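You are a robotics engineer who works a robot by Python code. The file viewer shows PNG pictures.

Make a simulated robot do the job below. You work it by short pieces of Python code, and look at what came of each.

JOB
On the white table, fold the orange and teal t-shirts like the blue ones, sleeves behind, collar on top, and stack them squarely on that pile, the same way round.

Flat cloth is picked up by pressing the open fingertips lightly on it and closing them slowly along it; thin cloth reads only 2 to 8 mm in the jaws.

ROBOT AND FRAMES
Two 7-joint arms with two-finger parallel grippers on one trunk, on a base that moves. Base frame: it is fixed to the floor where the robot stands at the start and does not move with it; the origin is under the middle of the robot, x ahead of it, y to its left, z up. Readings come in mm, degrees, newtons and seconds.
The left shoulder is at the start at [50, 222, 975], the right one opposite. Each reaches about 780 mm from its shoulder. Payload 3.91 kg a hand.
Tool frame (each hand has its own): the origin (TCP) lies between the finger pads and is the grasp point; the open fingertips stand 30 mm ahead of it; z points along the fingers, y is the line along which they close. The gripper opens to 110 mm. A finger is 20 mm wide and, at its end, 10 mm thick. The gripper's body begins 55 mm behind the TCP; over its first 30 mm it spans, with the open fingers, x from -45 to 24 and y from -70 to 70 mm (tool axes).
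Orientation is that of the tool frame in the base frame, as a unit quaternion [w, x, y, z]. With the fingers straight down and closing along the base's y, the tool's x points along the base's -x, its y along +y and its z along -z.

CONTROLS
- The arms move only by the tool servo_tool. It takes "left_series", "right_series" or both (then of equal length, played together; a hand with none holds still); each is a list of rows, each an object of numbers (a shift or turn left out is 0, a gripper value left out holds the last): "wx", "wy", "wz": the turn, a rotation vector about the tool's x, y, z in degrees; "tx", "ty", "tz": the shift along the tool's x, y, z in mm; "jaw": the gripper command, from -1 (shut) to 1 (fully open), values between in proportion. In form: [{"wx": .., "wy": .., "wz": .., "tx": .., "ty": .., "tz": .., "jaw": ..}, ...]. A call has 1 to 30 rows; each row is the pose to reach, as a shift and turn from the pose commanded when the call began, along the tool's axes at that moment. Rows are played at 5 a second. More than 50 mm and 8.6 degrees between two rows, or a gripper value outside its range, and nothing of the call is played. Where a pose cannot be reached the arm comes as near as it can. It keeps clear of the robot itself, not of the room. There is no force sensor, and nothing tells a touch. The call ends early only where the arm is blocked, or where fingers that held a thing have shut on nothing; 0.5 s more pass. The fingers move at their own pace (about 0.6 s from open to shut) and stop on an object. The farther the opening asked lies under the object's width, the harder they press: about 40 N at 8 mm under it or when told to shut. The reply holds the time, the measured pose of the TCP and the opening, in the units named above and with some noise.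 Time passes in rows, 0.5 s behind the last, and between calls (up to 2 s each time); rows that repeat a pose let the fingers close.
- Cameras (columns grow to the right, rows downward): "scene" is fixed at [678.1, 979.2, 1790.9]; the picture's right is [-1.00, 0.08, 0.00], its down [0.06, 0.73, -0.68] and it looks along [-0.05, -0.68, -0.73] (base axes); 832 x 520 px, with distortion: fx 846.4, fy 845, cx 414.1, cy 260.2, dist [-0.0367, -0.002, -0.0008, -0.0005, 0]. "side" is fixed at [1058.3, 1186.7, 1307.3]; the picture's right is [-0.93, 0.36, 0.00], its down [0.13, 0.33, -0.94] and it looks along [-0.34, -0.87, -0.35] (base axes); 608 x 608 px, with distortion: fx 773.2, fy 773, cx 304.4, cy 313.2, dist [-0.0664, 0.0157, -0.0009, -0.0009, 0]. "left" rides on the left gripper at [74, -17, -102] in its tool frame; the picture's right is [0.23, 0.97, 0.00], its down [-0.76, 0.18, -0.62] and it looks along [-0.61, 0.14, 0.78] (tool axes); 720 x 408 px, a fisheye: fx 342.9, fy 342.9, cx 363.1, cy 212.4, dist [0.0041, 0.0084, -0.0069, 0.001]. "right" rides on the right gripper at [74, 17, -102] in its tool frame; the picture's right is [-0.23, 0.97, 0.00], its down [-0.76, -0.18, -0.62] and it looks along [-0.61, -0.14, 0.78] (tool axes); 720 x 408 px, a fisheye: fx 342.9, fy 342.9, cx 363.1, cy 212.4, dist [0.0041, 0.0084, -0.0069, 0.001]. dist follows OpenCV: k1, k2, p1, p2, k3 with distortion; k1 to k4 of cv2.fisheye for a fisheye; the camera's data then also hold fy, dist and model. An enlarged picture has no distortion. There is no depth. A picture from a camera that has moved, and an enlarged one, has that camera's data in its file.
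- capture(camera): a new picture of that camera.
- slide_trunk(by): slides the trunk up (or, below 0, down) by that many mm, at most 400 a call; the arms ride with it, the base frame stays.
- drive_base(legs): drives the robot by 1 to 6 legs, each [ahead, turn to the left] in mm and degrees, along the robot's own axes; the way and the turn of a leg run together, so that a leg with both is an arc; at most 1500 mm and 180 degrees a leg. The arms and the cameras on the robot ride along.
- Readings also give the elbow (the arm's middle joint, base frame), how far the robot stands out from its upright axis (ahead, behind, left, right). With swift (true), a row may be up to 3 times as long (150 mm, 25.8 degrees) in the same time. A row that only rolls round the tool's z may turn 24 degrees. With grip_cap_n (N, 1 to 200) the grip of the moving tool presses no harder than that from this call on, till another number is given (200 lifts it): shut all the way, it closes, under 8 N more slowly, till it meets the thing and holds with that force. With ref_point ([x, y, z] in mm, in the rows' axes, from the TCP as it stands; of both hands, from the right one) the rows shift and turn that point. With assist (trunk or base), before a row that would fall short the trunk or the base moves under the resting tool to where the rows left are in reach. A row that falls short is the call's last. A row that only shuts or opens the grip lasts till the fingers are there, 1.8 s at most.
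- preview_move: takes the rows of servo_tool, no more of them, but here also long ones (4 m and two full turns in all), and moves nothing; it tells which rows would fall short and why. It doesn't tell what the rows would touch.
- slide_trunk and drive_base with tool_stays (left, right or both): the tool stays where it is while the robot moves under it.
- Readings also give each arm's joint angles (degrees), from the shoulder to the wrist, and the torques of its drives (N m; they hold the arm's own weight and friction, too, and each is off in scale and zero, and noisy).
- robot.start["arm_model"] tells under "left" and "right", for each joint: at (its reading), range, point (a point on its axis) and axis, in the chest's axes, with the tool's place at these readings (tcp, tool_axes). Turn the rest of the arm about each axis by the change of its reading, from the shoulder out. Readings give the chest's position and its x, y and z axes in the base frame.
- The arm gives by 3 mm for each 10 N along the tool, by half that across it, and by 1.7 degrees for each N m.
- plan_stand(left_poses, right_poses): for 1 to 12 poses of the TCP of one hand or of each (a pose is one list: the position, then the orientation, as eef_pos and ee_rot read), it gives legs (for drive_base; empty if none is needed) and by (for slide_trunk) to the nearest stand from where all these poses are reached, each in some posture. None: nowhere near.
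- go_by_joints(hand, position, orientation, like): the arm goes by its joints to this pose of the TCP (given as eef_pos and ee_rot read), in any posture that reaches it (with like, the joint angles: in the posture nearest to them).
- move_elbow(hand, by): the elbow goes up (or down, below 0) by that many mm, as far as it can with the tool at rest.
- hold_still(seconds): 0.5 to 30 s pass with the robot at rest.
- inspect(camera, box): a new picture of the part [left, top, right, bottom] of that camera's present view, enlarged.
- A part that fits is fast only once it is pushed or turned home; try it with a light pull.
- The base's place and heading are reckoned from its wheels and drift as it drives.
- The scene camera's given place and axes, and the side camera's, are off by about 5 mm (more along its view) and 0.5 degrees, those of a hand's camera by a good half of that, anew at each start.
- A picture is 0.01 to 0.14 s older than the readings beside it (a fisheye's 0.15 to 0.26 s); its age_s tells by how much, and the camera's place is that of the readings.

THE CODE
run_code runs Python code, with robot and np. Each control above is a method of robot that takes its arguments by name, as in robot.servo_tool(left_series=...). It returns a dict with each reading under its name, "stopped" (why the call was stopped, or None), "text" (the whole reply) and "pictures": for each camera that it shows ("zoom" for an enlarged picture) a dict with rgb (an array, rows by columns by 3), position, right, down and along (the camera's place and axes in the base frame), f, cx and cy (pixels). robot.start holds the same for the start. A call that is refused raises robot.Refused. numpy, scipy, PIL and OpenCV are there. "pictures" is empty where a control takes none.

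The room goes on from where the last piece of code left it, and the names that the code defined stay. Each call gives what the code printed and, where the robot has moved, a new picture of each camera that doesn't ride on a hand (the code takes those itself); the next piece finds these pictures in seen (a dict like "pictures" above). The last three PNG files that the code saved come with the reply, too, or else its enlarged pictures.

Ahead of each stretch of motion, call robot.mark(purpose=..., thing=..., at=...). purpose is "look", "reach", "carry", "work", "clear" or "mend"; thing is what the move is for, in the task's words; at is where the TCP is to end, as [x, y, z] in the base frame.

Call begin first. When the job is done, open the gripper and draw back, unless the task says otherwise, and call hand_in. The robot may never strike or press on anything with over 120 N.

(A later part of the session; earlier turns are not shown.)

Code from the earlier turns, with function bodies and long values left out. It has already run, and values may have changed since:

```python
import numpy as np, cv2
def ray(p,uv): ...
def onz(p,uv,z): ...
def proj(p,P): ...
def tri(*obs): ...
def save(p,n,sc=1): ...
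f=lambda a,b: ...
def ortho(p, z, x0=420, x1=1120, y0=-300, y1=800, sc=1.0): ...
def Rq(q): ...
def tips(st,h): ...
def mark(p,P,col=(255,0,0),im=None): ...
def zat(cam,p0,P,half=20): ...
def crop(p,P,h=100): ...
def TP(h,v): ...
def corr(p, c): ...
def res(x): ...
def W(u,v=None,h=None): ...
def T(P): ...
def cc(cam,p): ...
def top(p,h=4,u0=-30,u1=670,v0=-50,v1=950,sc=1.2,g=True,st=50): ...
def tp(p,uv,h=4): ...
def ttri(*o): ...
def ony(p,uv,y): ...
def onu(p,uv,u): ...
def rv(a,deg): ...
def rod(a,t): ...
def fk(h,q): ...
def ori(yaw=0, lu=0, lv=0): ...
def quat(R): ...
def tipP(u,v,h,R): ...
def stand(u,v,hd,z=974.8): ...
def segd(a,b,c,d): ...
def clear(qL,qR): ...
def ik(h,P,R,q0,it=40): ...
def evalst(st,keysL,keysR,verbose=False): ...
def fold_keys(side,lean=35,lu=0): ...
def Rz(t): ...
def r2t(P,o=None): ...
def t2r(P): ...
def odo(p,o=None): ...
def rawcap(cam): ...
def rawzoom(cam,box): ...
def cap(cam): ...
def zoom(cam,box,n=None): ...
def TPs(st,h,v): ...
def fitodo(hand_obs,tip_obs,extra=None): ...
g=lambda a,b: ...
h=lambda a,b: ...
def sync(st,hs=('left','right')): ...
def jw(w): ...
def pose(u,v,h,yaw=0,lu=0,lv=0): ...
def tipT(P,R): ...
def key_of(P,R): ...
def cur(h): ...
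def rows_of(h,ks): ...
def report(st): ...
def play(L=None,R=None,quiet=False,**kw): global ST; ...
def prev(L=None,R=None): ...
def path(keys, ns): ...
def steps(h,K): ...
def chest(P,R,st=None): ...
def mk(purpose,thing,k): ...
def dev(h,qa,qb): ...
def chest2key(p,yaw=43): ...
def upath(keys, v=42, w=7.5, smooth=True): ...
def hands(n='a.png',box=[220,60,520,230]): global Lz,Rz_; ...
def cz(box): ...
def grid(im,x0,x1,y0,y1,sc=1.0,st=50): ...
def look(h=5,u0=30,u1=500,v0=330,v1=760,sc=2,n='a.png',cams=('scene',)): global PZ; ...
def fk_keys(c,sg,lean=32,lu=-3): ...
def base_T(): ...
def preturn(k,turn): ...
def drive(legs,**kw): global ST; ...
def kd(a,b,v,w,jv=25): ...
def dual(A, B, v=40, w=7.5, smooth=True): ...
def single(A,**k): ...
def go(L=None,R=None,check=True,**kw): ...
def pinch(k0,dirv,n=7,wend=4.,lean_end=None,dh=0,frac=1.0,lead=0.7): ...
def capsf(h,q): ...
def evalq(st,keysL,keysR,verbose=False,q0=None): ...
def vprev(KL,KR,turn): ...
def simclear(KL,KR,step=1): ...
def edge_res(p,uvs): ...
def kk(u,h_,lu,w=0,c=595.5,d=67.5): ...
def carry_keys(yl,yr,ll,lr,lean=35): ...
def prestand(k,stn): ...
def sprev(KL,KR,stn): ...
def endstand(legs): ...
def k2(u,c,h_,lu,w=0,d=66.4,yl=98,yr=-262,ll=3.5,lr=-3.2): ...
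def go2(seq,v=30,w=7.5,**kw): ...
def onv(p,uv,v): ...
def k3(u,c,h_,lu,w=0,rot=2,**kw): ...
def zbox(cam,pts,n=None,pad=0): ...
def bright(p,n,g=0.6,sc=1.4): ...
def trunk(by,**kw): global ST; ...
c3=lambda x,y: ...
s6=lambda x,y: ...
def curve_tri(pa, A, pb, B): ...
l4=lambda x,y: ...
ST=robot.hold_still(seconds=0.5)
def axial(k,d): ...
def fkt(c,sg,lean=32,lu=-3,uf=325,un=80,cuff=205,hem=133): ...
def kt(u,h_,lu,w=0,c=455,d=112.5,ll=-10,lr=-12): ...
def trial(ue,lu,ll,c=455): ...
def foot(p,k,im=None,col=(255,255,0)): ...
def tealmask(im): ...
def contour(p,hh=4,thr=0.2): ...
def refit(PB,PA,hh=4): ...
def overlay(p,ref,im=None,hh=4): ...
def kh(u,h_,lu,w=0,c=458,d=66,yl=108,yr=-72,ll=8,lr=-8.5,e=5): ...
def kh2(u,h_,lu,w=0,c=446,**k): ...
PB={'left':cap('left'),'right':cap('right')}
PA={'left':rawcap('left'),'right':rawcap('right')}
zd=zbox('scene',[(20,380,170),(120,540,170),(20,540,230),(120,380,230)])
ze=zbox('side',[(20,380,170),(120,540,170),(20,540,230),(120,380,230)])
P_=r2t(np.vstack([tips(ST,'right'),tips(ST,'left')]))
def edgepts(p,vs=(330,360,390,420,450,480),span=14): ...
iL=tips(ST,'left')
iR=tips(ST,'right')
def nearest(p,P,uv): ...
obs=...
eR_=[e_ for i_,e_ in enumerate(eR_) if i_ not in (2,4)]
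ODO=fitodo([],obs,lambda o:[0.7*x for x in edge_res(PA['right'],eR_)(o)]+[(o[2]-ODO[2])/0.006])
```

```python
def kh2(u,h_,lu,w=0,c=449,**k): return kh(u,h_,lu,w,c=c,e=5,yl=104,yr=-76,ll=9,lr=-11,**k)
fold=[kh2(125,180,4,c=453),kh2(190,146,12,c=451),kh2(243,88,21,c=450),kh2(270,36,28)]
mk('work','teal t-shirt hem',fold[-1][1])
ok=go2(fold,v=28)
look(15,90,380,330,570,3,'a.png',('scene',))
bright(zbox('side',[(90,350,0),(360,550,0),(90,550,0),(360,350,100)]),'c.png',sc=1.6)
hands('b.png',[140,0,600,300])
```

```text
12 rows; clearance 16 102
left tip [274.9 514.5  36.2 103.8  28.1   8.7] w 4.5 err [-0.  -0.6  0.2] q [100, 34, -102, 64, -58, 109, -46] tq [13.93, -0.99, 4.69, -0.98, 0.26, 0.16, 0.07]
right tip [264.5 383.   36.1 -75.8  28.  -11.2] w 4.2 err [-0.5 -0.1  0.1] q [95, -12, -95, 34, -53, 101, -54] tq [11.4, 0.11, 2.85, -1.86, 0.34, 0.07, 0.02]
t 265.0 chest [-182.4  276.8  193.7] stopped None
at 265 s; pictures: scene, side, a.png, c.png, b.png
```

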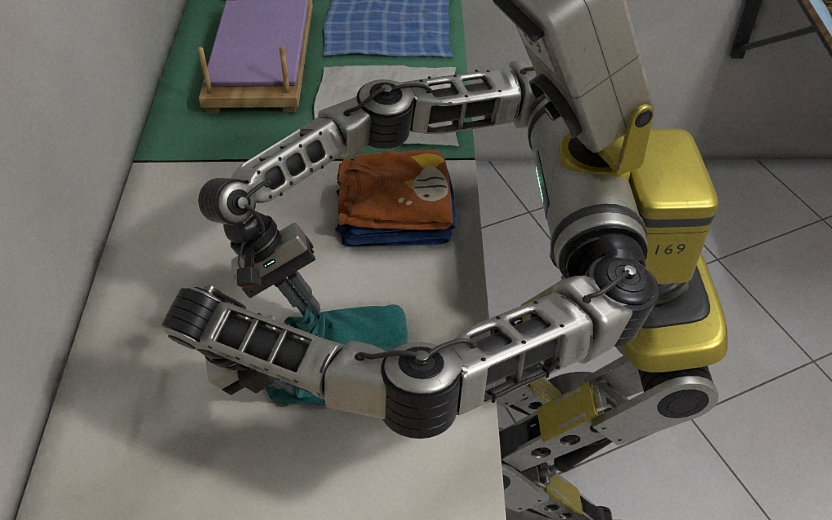

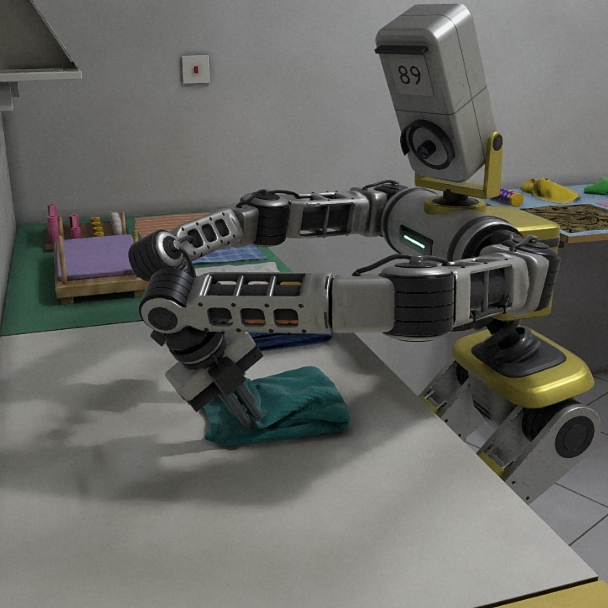

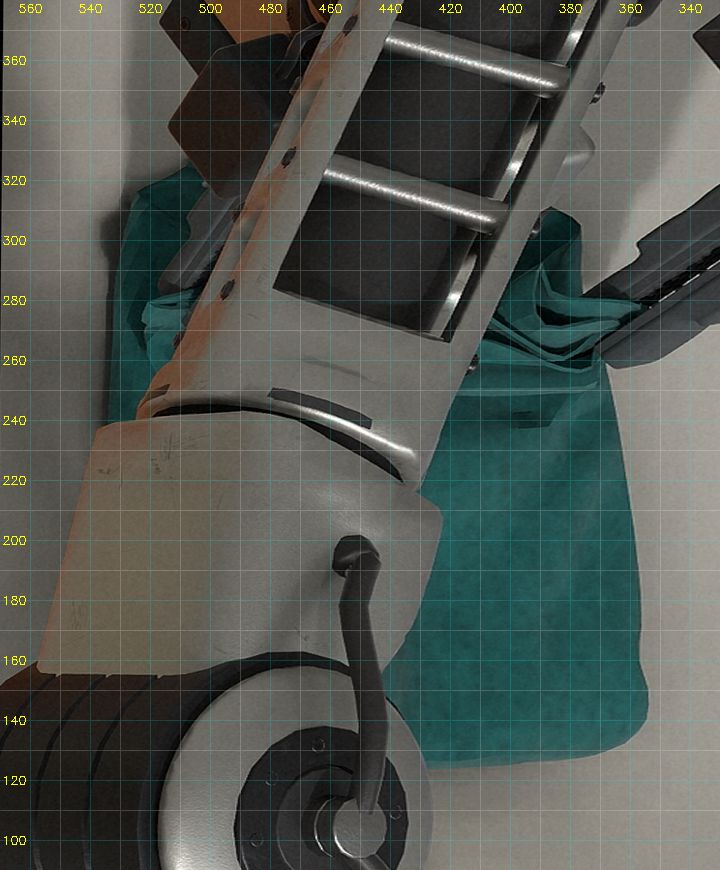

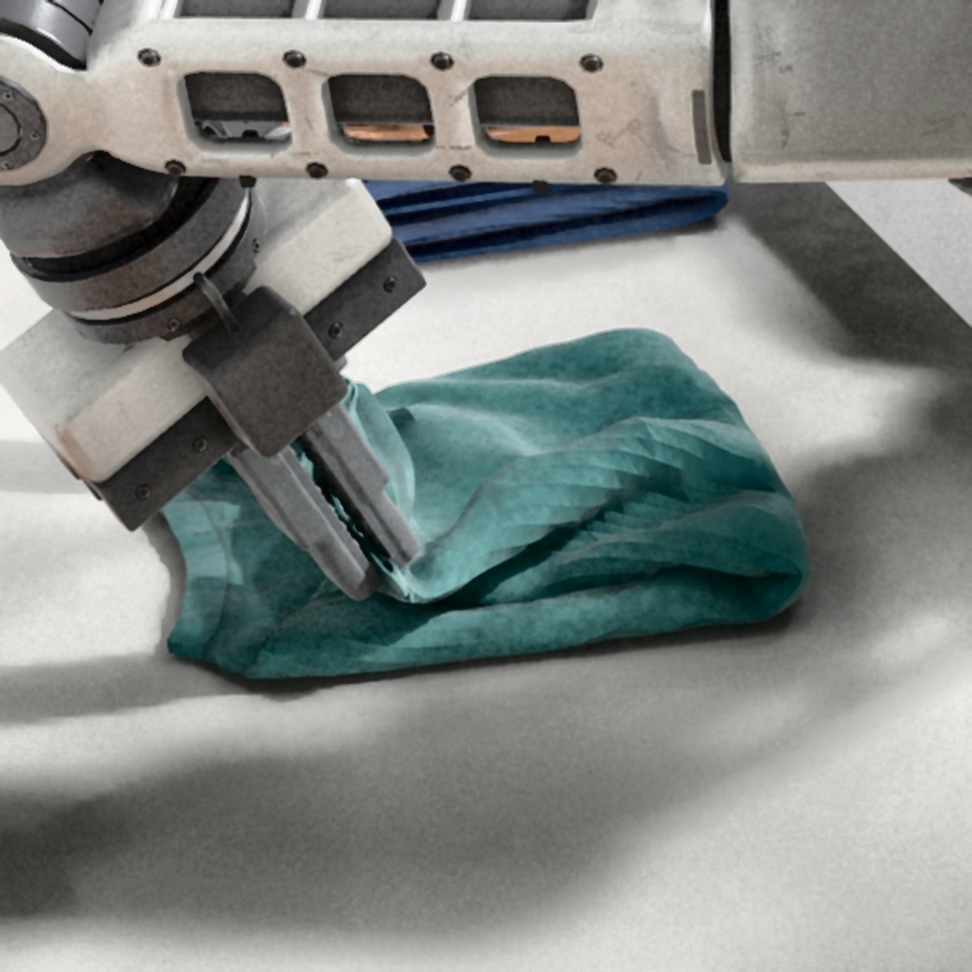

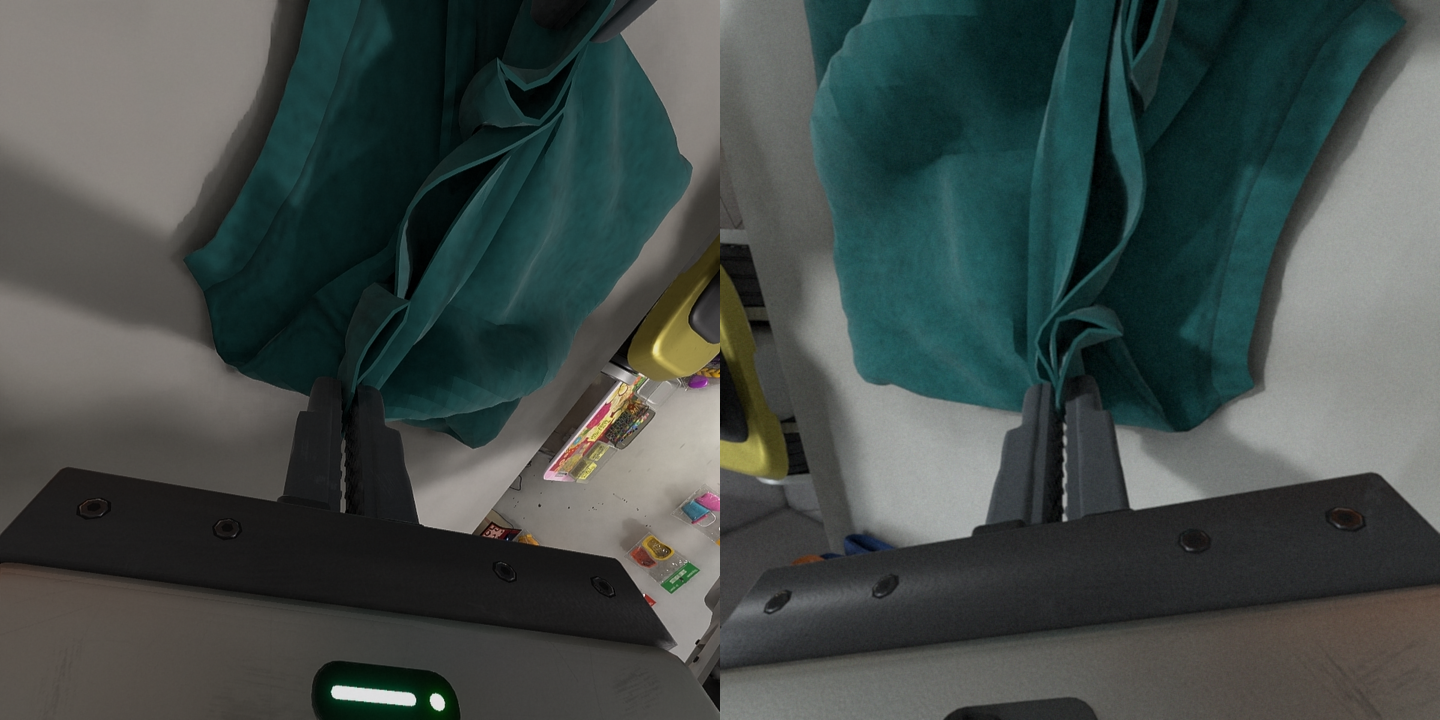

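```python
def lr_(k,dl=0,dr=0):
    a_,b_=[list(x) for x in k];a_[2]+=dl;b_[2]+=dr;return a_,b_
e_=lr_(kh2(273,29,31),-1,2);o2=lr_(kh2(273,29,31,18),-1,2);w_=lr_(kh2(296,29,27,18),-1,2);u2=lr_(kh2(310,44,19,22),0,1);u3=kh2(310,72,8,30)
K1L,K1R=dual([cur('left'),e_[0]],[cur('right'),e_[1]],v=10)
K2L,K2R=dual([o2[0],w_[0],u2[0],u3[0]],[o2[1],w_[1],u2[1],u3[1]],v=[14,18,24])
KL=np.vstack([K1L,[o2[0]],K2L]);KR=np.vstack([K1R,[o2[1]],K2R]);sc_=simclear(KL,KR);print(sc_)
mk('clear','teal t-shirt hem',u3[1])
ok=go(L=KL,R=KR)
bright(zbox('side',[(90,350,0),(360,550,0),(90,550,0),(360,350,100)]),'c.png',sc=1.6)
hands('b.png',[140,0,600,300])
```

```text
[(16, 166, 0), (16, 160, 0), (16, 160, 0), (20, 157, 2), (22, 157, 4), (17, 161, 0), (17, 175, 0), (18, 178, 0)]
PREVIEW 8 right hand would fall short: row 4, 5 (row 4: joint 2 at its end (1 is at the shoulder); short by 4.0 mm and 0.0 degrees; another posture of the arm reaches the last pose; with assist the robot looks for a place from which the rows are in reach)
at 265 s; pictures: scene, side, c.png, b.png
```

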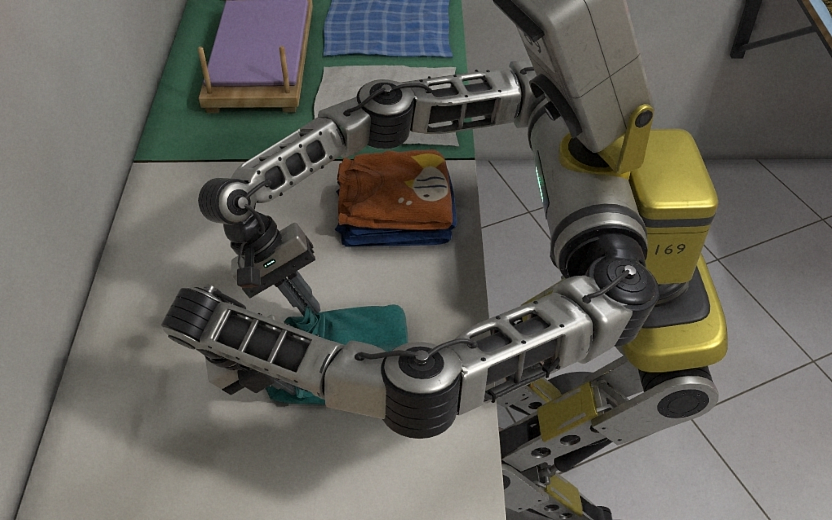

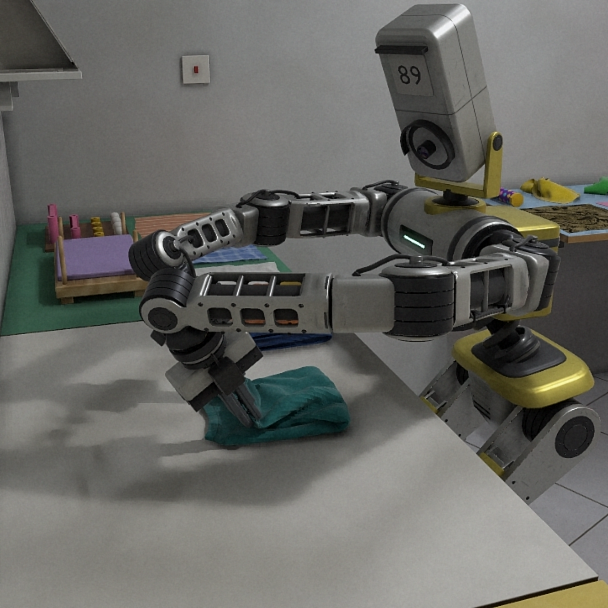

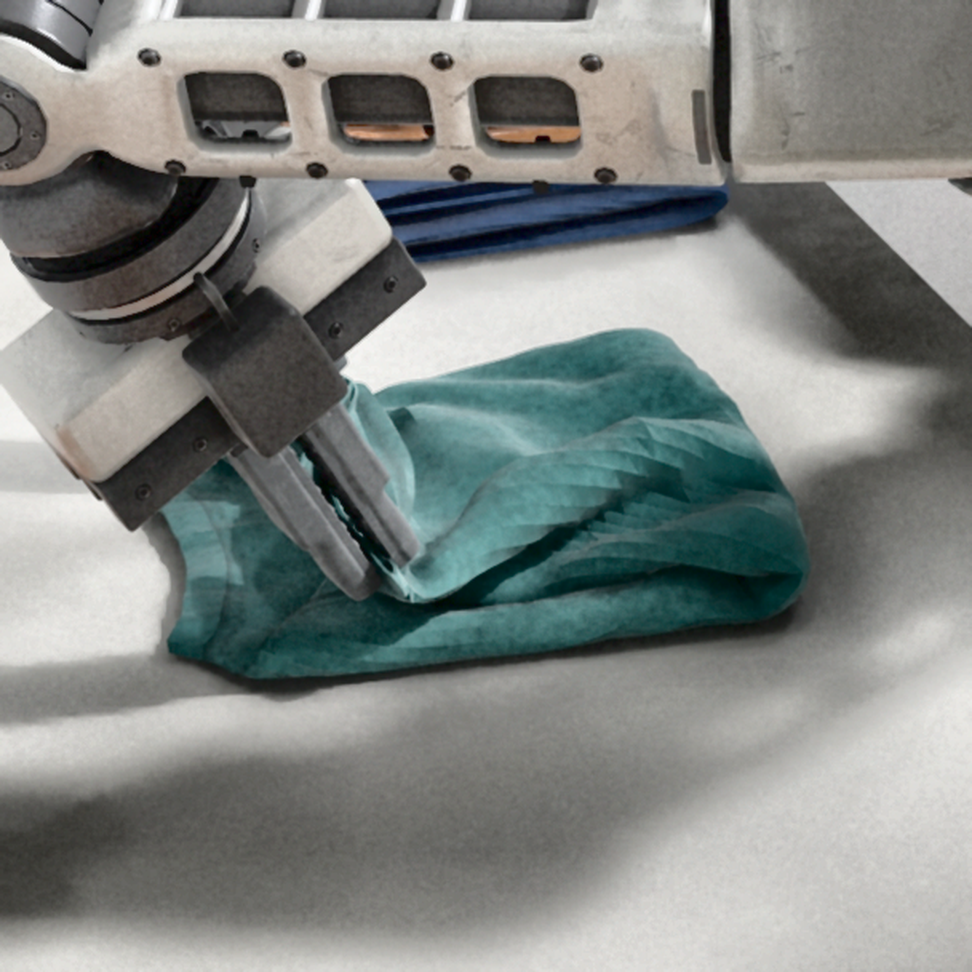

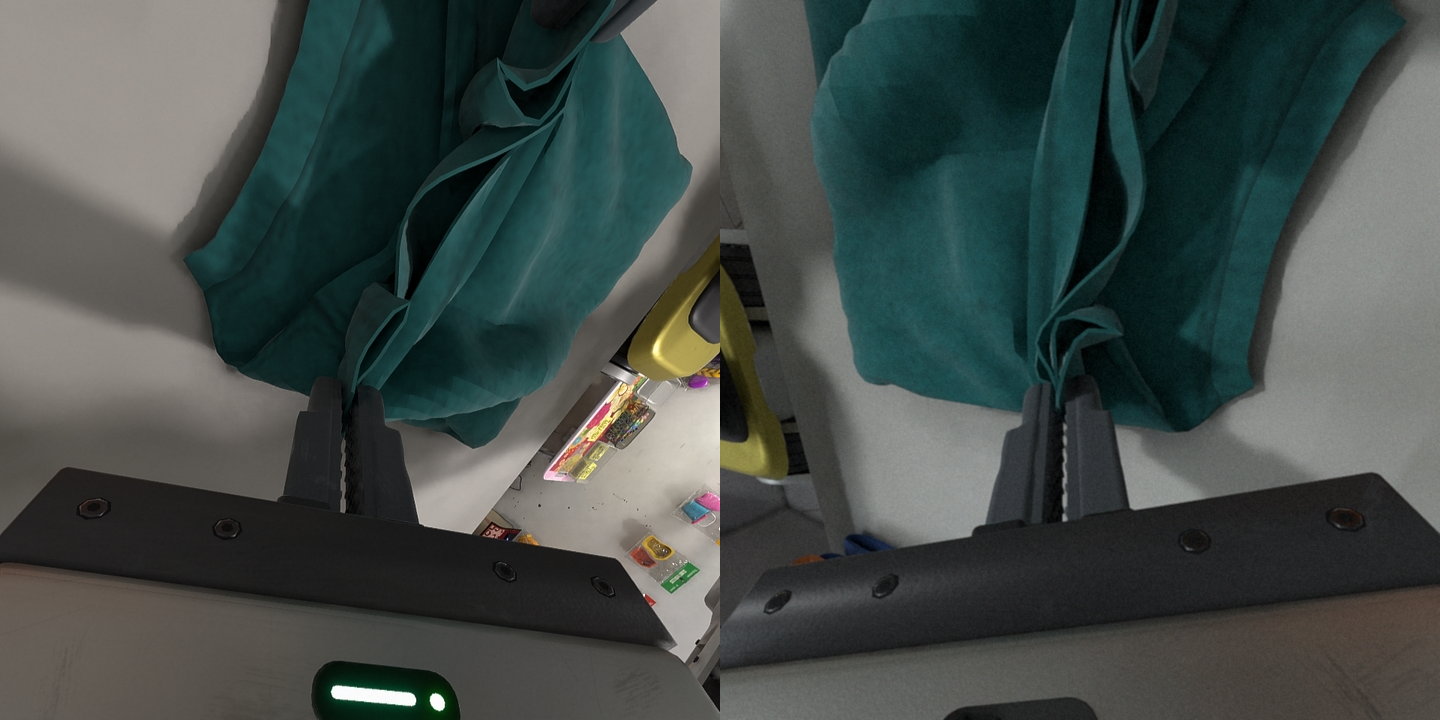

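```python
def adj(k,lu=None,lv=None):
    a_,b_=k
    if lu is not None: b_[4]=lu
    if lv is not None: b_[5]=lv
    return a_,b_
e_=adj(lr_(kh2(273,29,31),-1,2),29,-14);o2=adj(lr_(kh2(273,29,31,18),-1,2),29,-14);w_=adj(lr_(kh2(296,29,27,18),-1,2),24,-16);u2=adj(lr_(kh2(310,44,19,22),0,1),17,-15);u3=adj(lr_(kh2(310,72,8,30)),7,-13)
K1L,K1R=dual([cur('left'),e_[0]],[cur('right'),e_[1]],v=10)
K2L,K2R=dual([o2[0],w_[0],u2[0],u3[0]],[o2[1],w_[1],u2[1],u3[1]],v=[14,18,24])
KL=np.vstack([K1L,[o2[0]],K2L]);KR=np.vstack([K1R,[o2[1]],K2R]);sc_=simclear(KL,KR);print(sc_)
mk('clear','teal t-shirt hem',u3[1])
ok=go(L=KL,R=KR)
bright(zbox('side',[(90,350,0),(360,550,0),(90,550,0),(360,350,100)]),'c.png',sc=1.6)
hands('b.png',[140,0,600,300])
```

```text
[(20, 172, 0), (25, 172, 0), (25, 172, 0), (29, 172, 0), (31, 173, 0), (28, 174, 0), (25, 179, 0), (23, 180, 0)]
left tip [315.5 514.6  72.2 104.    7.8   9.1] w 30.4 err [ 0.4 -0.4  0.2] q [106, 40, -99, 73, -67, 97, -43] tq [12.36, -2.47, 5.14, -1.44, 0.32, 0.04, -0.02]
right tip [305.2 382.5  72.1 -75.9   6.7 -13.3] w 30.4 err [ 0.1 -0.7  0.1] q [104, -4, -96, 53, -62, 86, -47] tq [10.75, 0.01, 4.69, -3.25, 0.3, 0.01, -0.07]
t 271.9 chest [-182.2  276.8  193.6] stopped None
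at 272 s; pictures: scene, side, c.png, b.png
```

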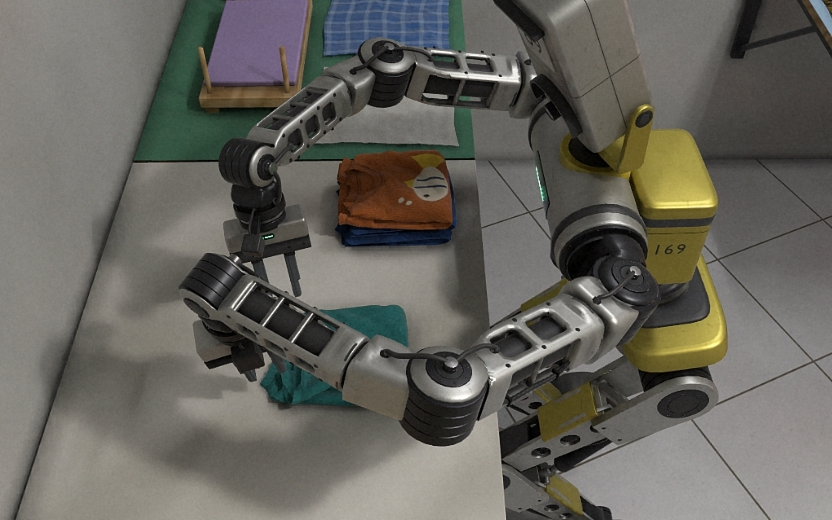

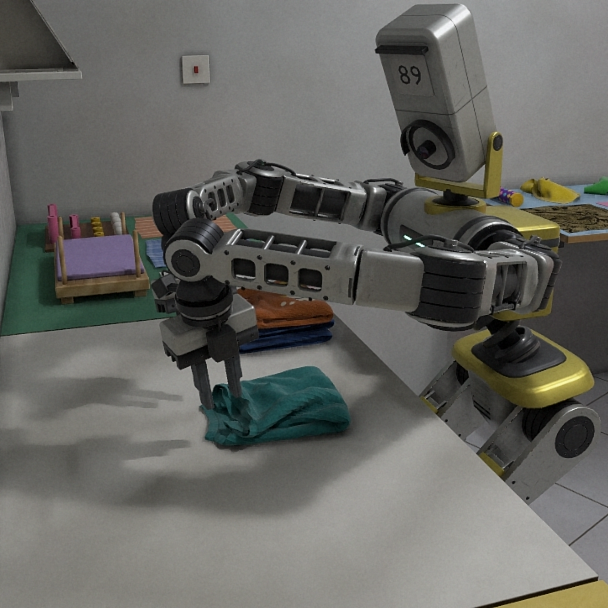

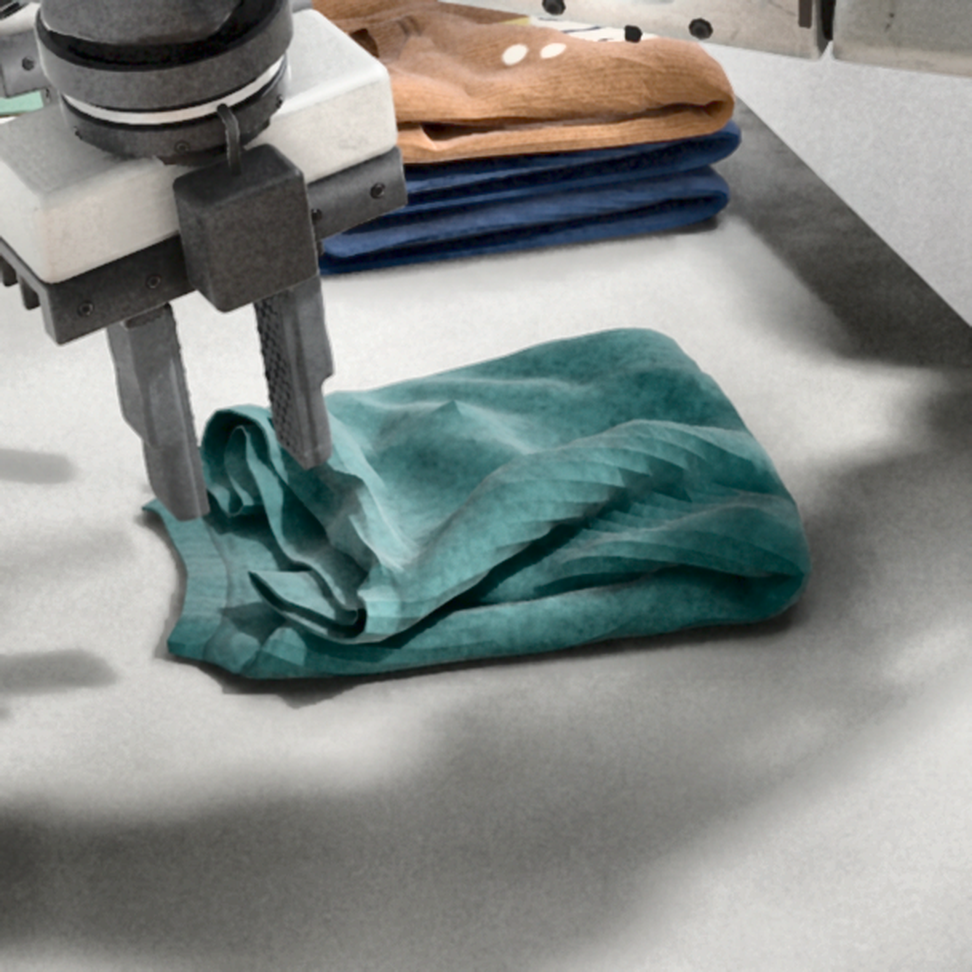

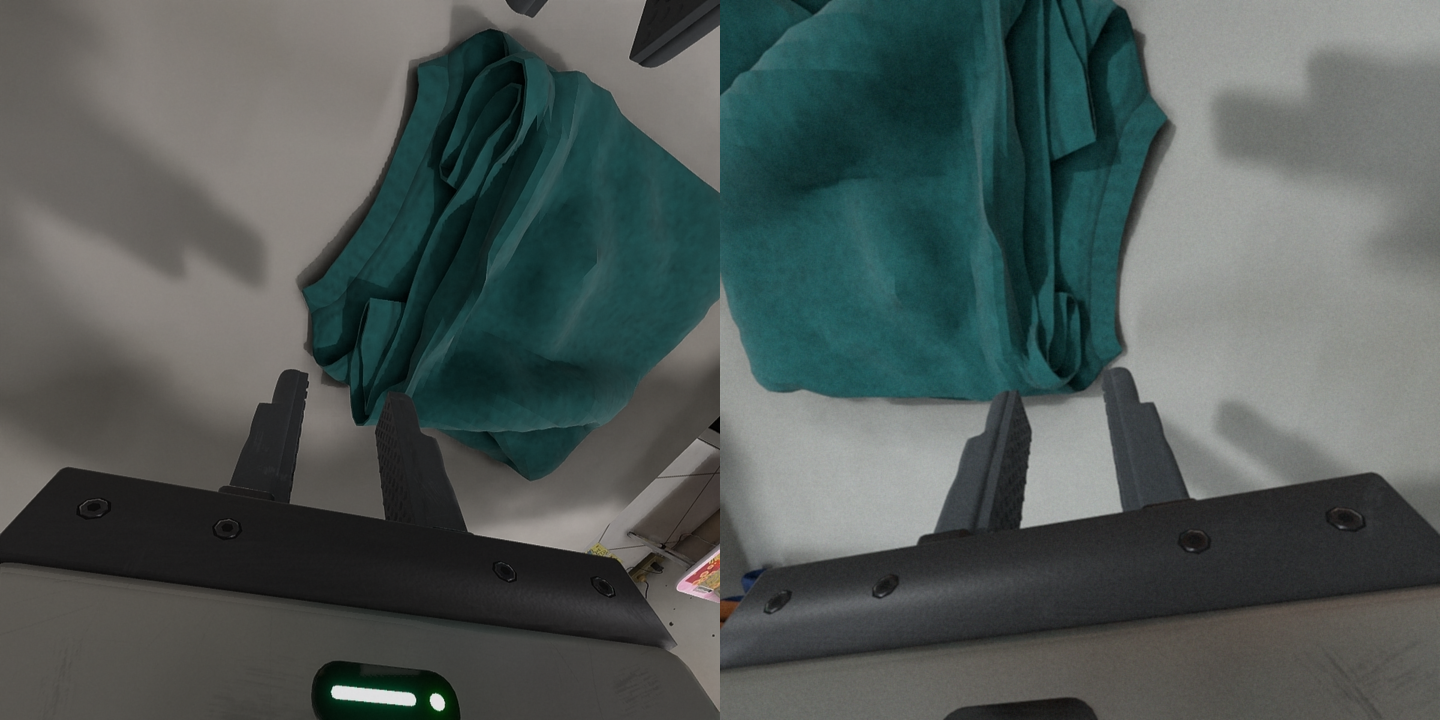

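```python
seq=[([270,610,85,102,3,6,45],[268,405,80,-50,3,-8,60]),([190,672,85,100,-2,4,60],[226,449,66,-3,0,0,104])]
KL,KR=dual([cur('left')]+[a_ for a_,b_ in seq],[cur('right')]+[b_ for a_,b_ in seq],v=42,w=8)
sc_=simclear(KL,KR);print(sc_)
if min(x[0] for x in sc_)>=12:
    mk('reach','teal t-shirt',seq[-1][1])
    ok=go(L=KL,R=KR)
    look(20,90,380,330,570,3,'a.png',('scene',))
    bright(zbox('side',[(90,350,0),(360,550,0),(90,550,0),(360,350,100)]),'c.png',sc=1.6)
    pl=cap('left');pr=cap('right');save(np.vstack([bright(pl,None),foot(pr,[226,449,30,-3,0,0,104])]),'b.png',1.5)
```

```text
[(35, 180, 0), (53, 180, 0), (70, 179, 0), (81, 177, 0), (90, 176, 0), (97, 174, 0), (97, 172, 0), (96, 170, 0), (93, 166, 0), (89, 162, 0), (86, 160, 0)]
left tip [190.2 671.8  84.9  99.8  -2.1   3.8] w 60.5 err [ 0.2 -0.3 -0.1] q [116, 79, -98, 106, -78, 102, -54] tq [6.67, -4.74, 5.43, -0.82, 0.1, -0.04, 0.02]
right tip [225.6 449.3  65.4  -3.    0.1   0. ] w 104.3 err [-0.3  0.3 -0.6] q [107, -19, -95, 56, -71, 91, -102] tq [9.26, 2.24, 4.35, -3.09, 0.1, 0.0, 0.02]
t 274.7 chest [-182.3  276.9  193.8] stopped None
at 275 s; pictures: scene, side, a.png, c.png, b.png
```

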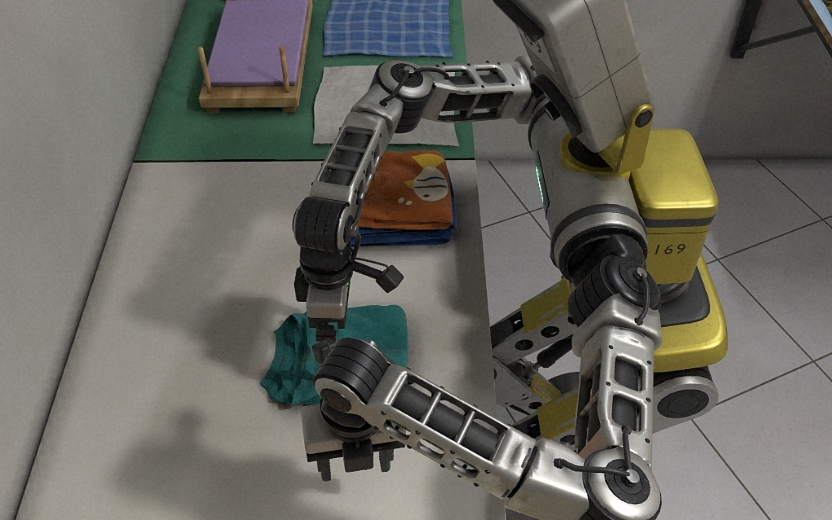

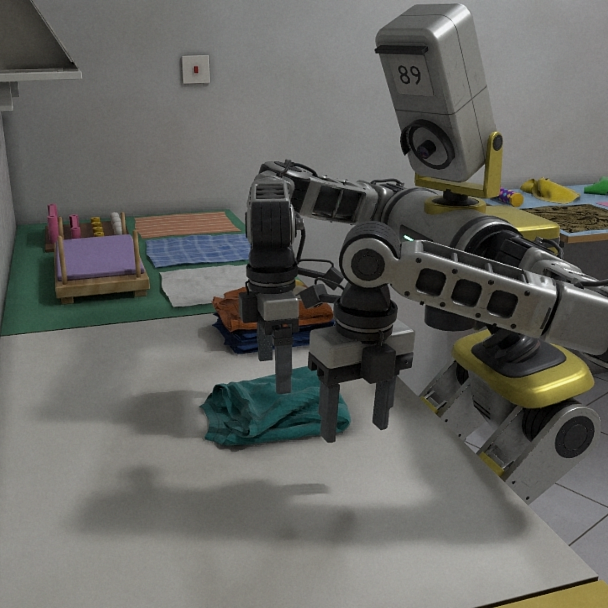

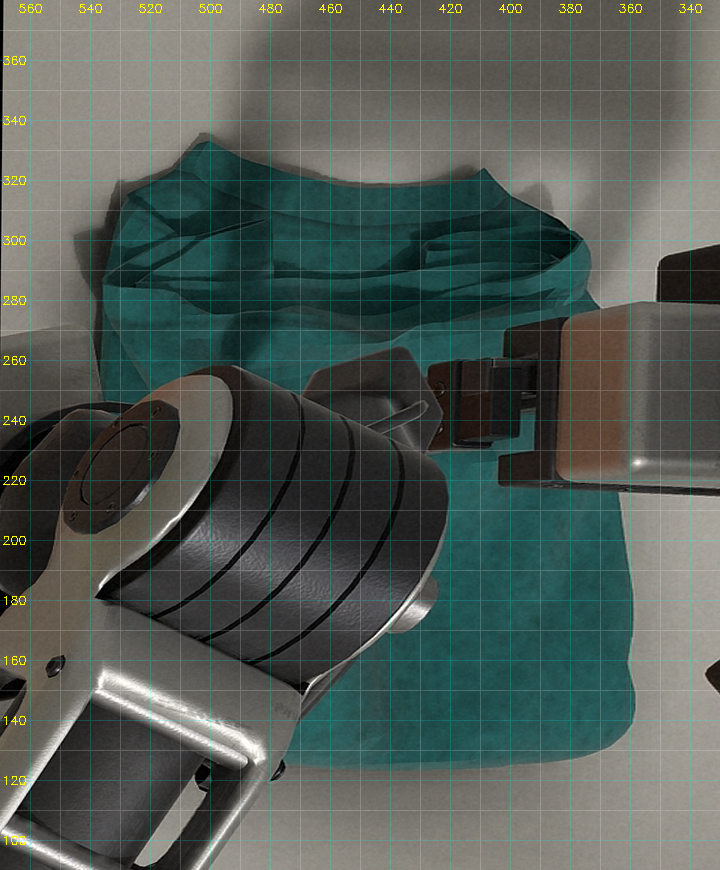

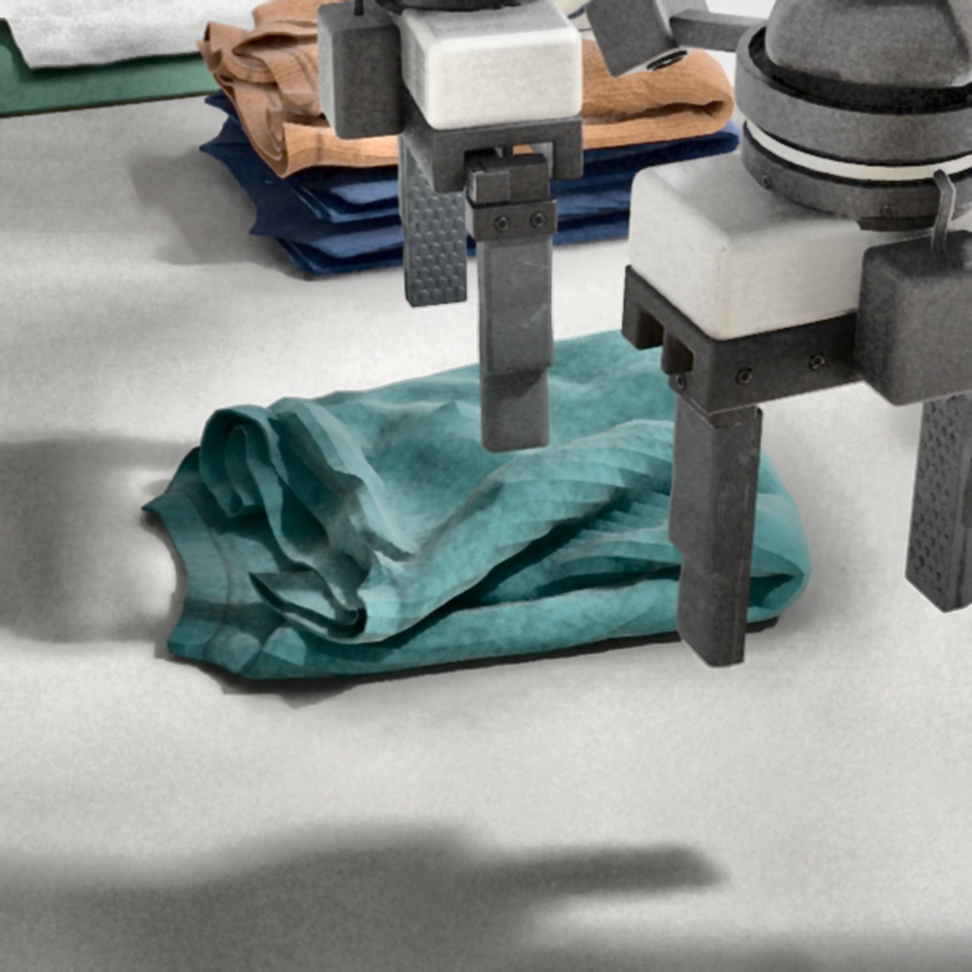

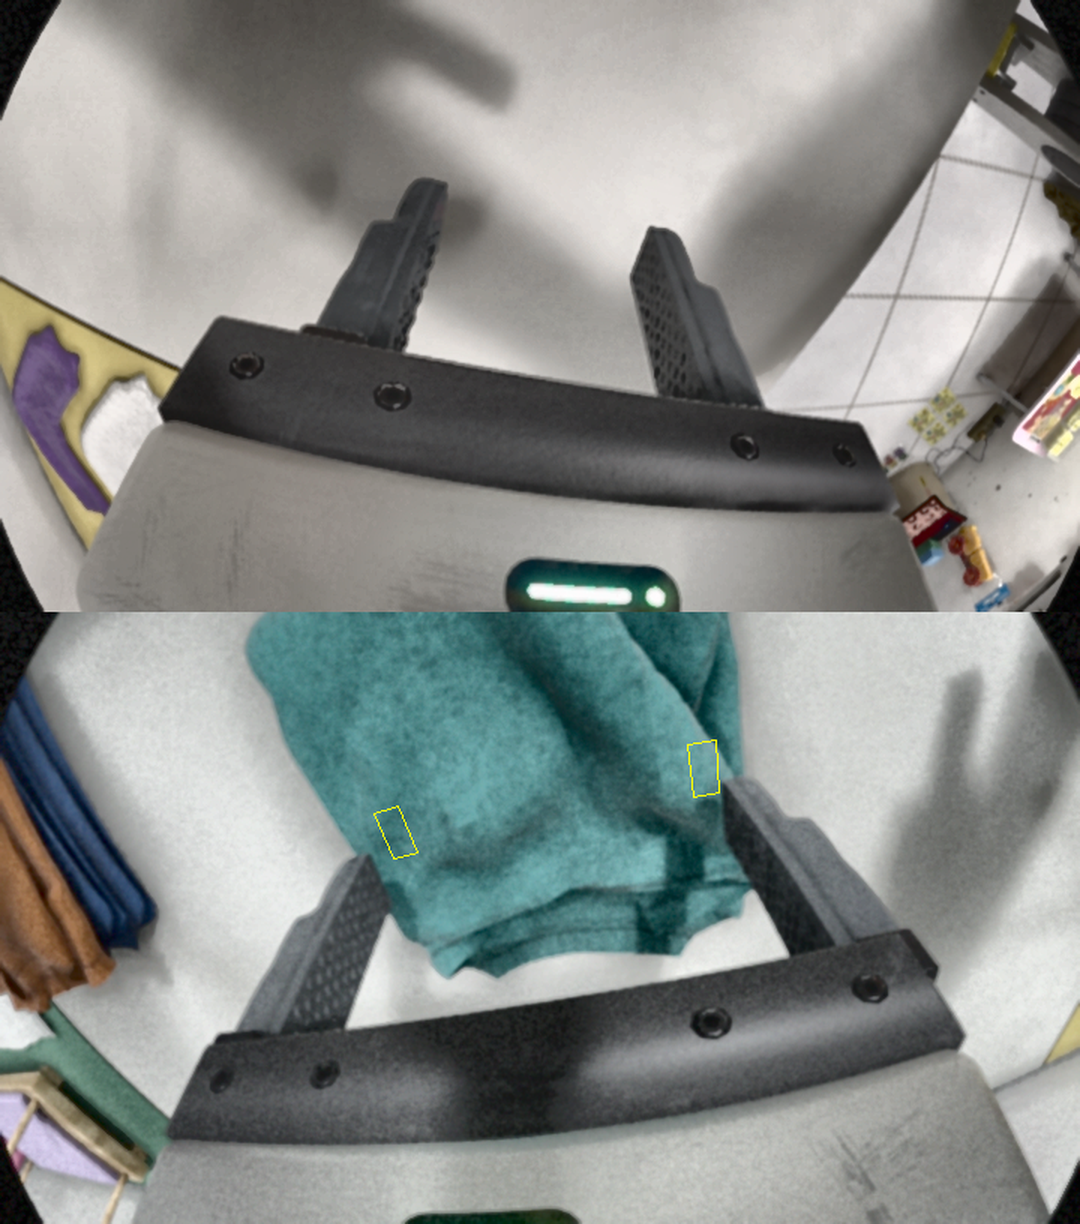

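```python
K=single([cur('right'),[224,447,56,-3,0,0,84],[224,448,34,-3,0,0,92],[224,449,16,-3,0,0,104],[224,449,9.5,-3,0,0,104]],v=14)
print(K.round(0))
mk('reach','teal t-shirt',K[-1])
ok=go(R=K)
bright(zbox('side',[(90,350,0),(360,550,0),(90,550,0),(360,350,100)]),'c.png',sc=1.6)
pr=cap('right');save(bright(pr,None),'b.png',1.5)
```

```text
[[225. 448.  61.  -3.   0.   0.  91.]
 [224. 447.  50.  -3.   0.   0.  85.]
 [224. 448.  39.  -3.   0.   0.  90.]
 [224. 448.  27.  -3.   0.   0.  97.]
 [224. 449.  16.  -3.   0.   0. 104.]
 [224. 449.  10.  -3.   0.   0. 104.]]
left tip [190.  671.6  85.   99.8  -2.1   3.8] w 60.5 err [-0.1 -0.5 -0. ] q [116, 79, -98, 106, -78, 102, -54] tq [6.53, -4.76, 5.28, -0.94, 0.06, -0.14, 0.03]
right tip [223.9 449.   11.7  -3.    0.   -0.2] w 104.3 err [-0.1 -0.1  2.2] q [102, -18, -98, 60, -74, 85, -100] tq [8.15, 0.79, 3.3, -2.28, -0.05, 0.03, -0.04]
t 276.4 chest [-182.5  276.6  193.9] stopped None
at 276 s; pictures: scene, side, c.png, b.png
```

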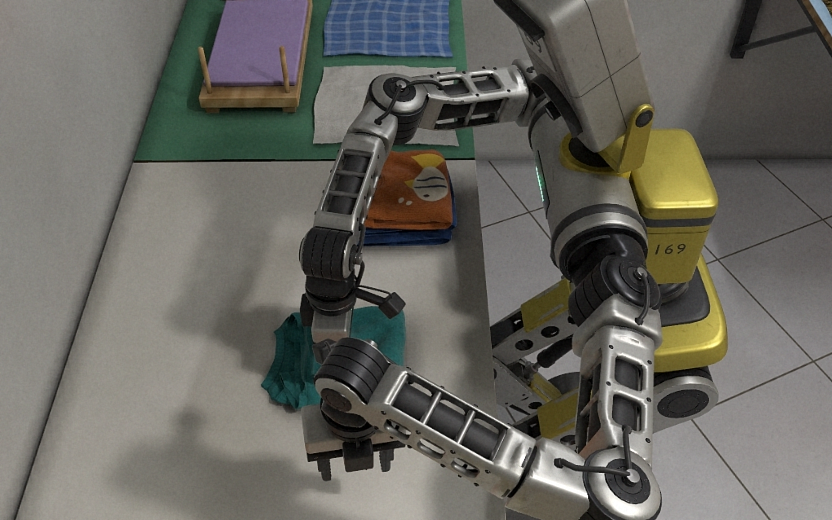

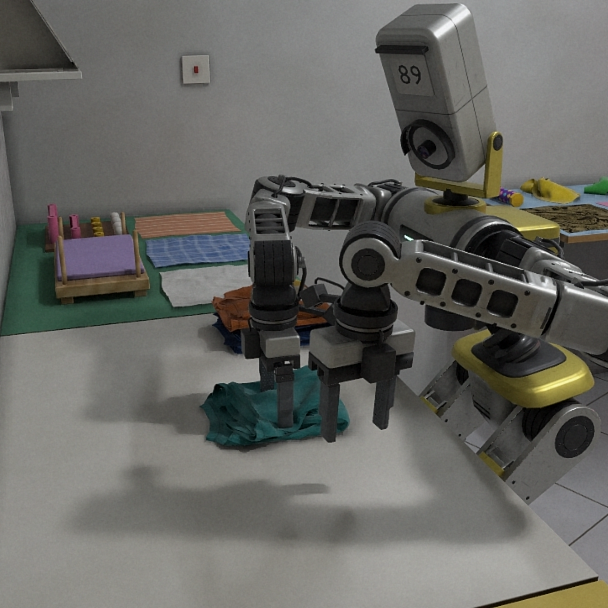

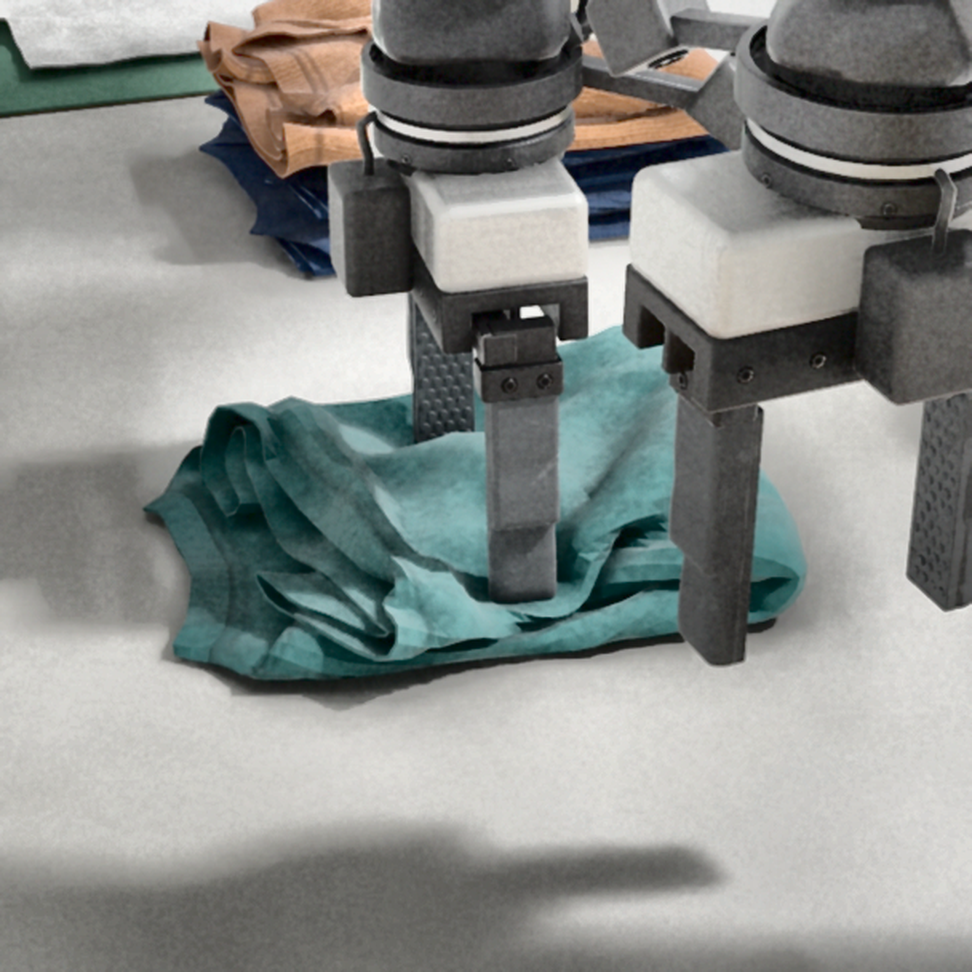

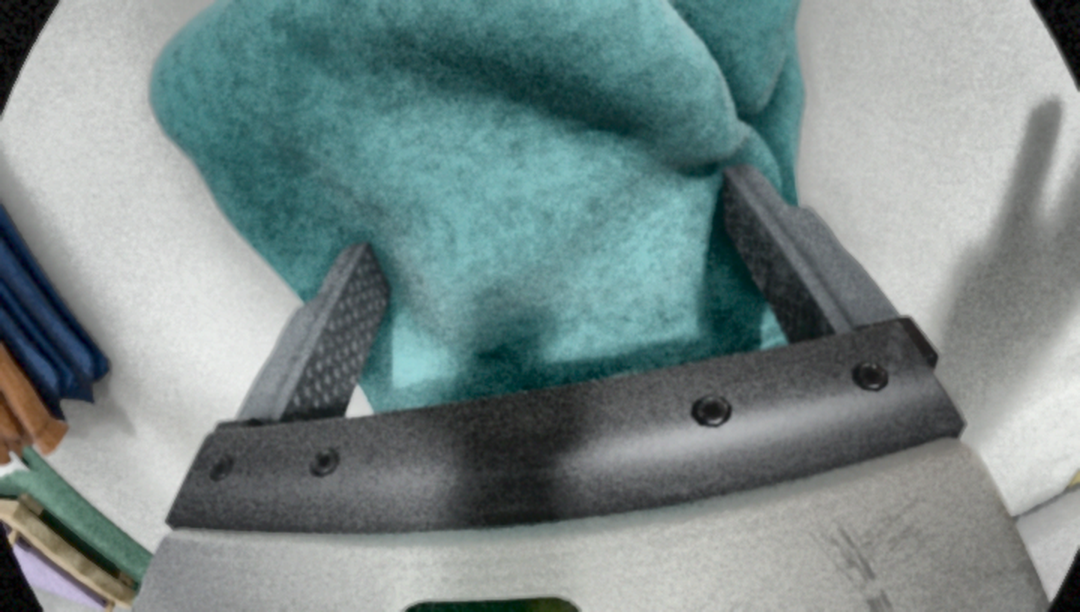

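```python
K=single([cur('right'),[227,428,9.8,-70,0,0,104],[232,412,9.8,-177,0,0,104]],v=30,w=8.2)
KL=np.repeat([cur('left')],len(K),0);sc_=simclear(KL,K,2);print(len(K),sc_)
if min(x[0] for x in sc_)>=12:
    mk('work','teal t-shirt',K[-1])
    ok=go(R=K)
    look(15,90,380,290,540,3,'a.png',('scene',))
    bright(zbox('side',[(90,310,0),(360,510,0),(90,510,0),(360,310,100)]),'c.png',sc=1.6)
    pr=cap('right');save(bright(pr,None),'b.png',1.5)
```

```text
23 [(97, 162, 0), (103, 164, 0), (103, 166, 0), (95, 168, 0), (92, 169, 0), (97, 170, 0), (110, 171, 0), (125, 172, 0), (128, 172, 0), (130, 173, 0), (132, 173, 0), (132, 173, 0)]
left tip [189.9 671.7  85.   99.8  -2.1   3.8] w 60.5 err [-0.1 -0.4 -0. ] q [116, 79, -98, 105, -78, 102, -54] tq [6.85, -5.02, 5.24, -0.91, 0.07, -0.14, 0.03]
right tip [ 232.3  412.    11.5 -176.9   -0.3   -0. ] w 104.3 err [ 0.1 -0.   1.7] q [115, -14, -115, 68, -55, 73, 70] tq [8.69, 1.3, 2.54, -3.76, 0.12, 0.01, 0.05]
t 281.3 chest [-182.5  276.7  192.8] stopped None
at 282 s; pictures: scene, side, a.png, c.png, b.png
```

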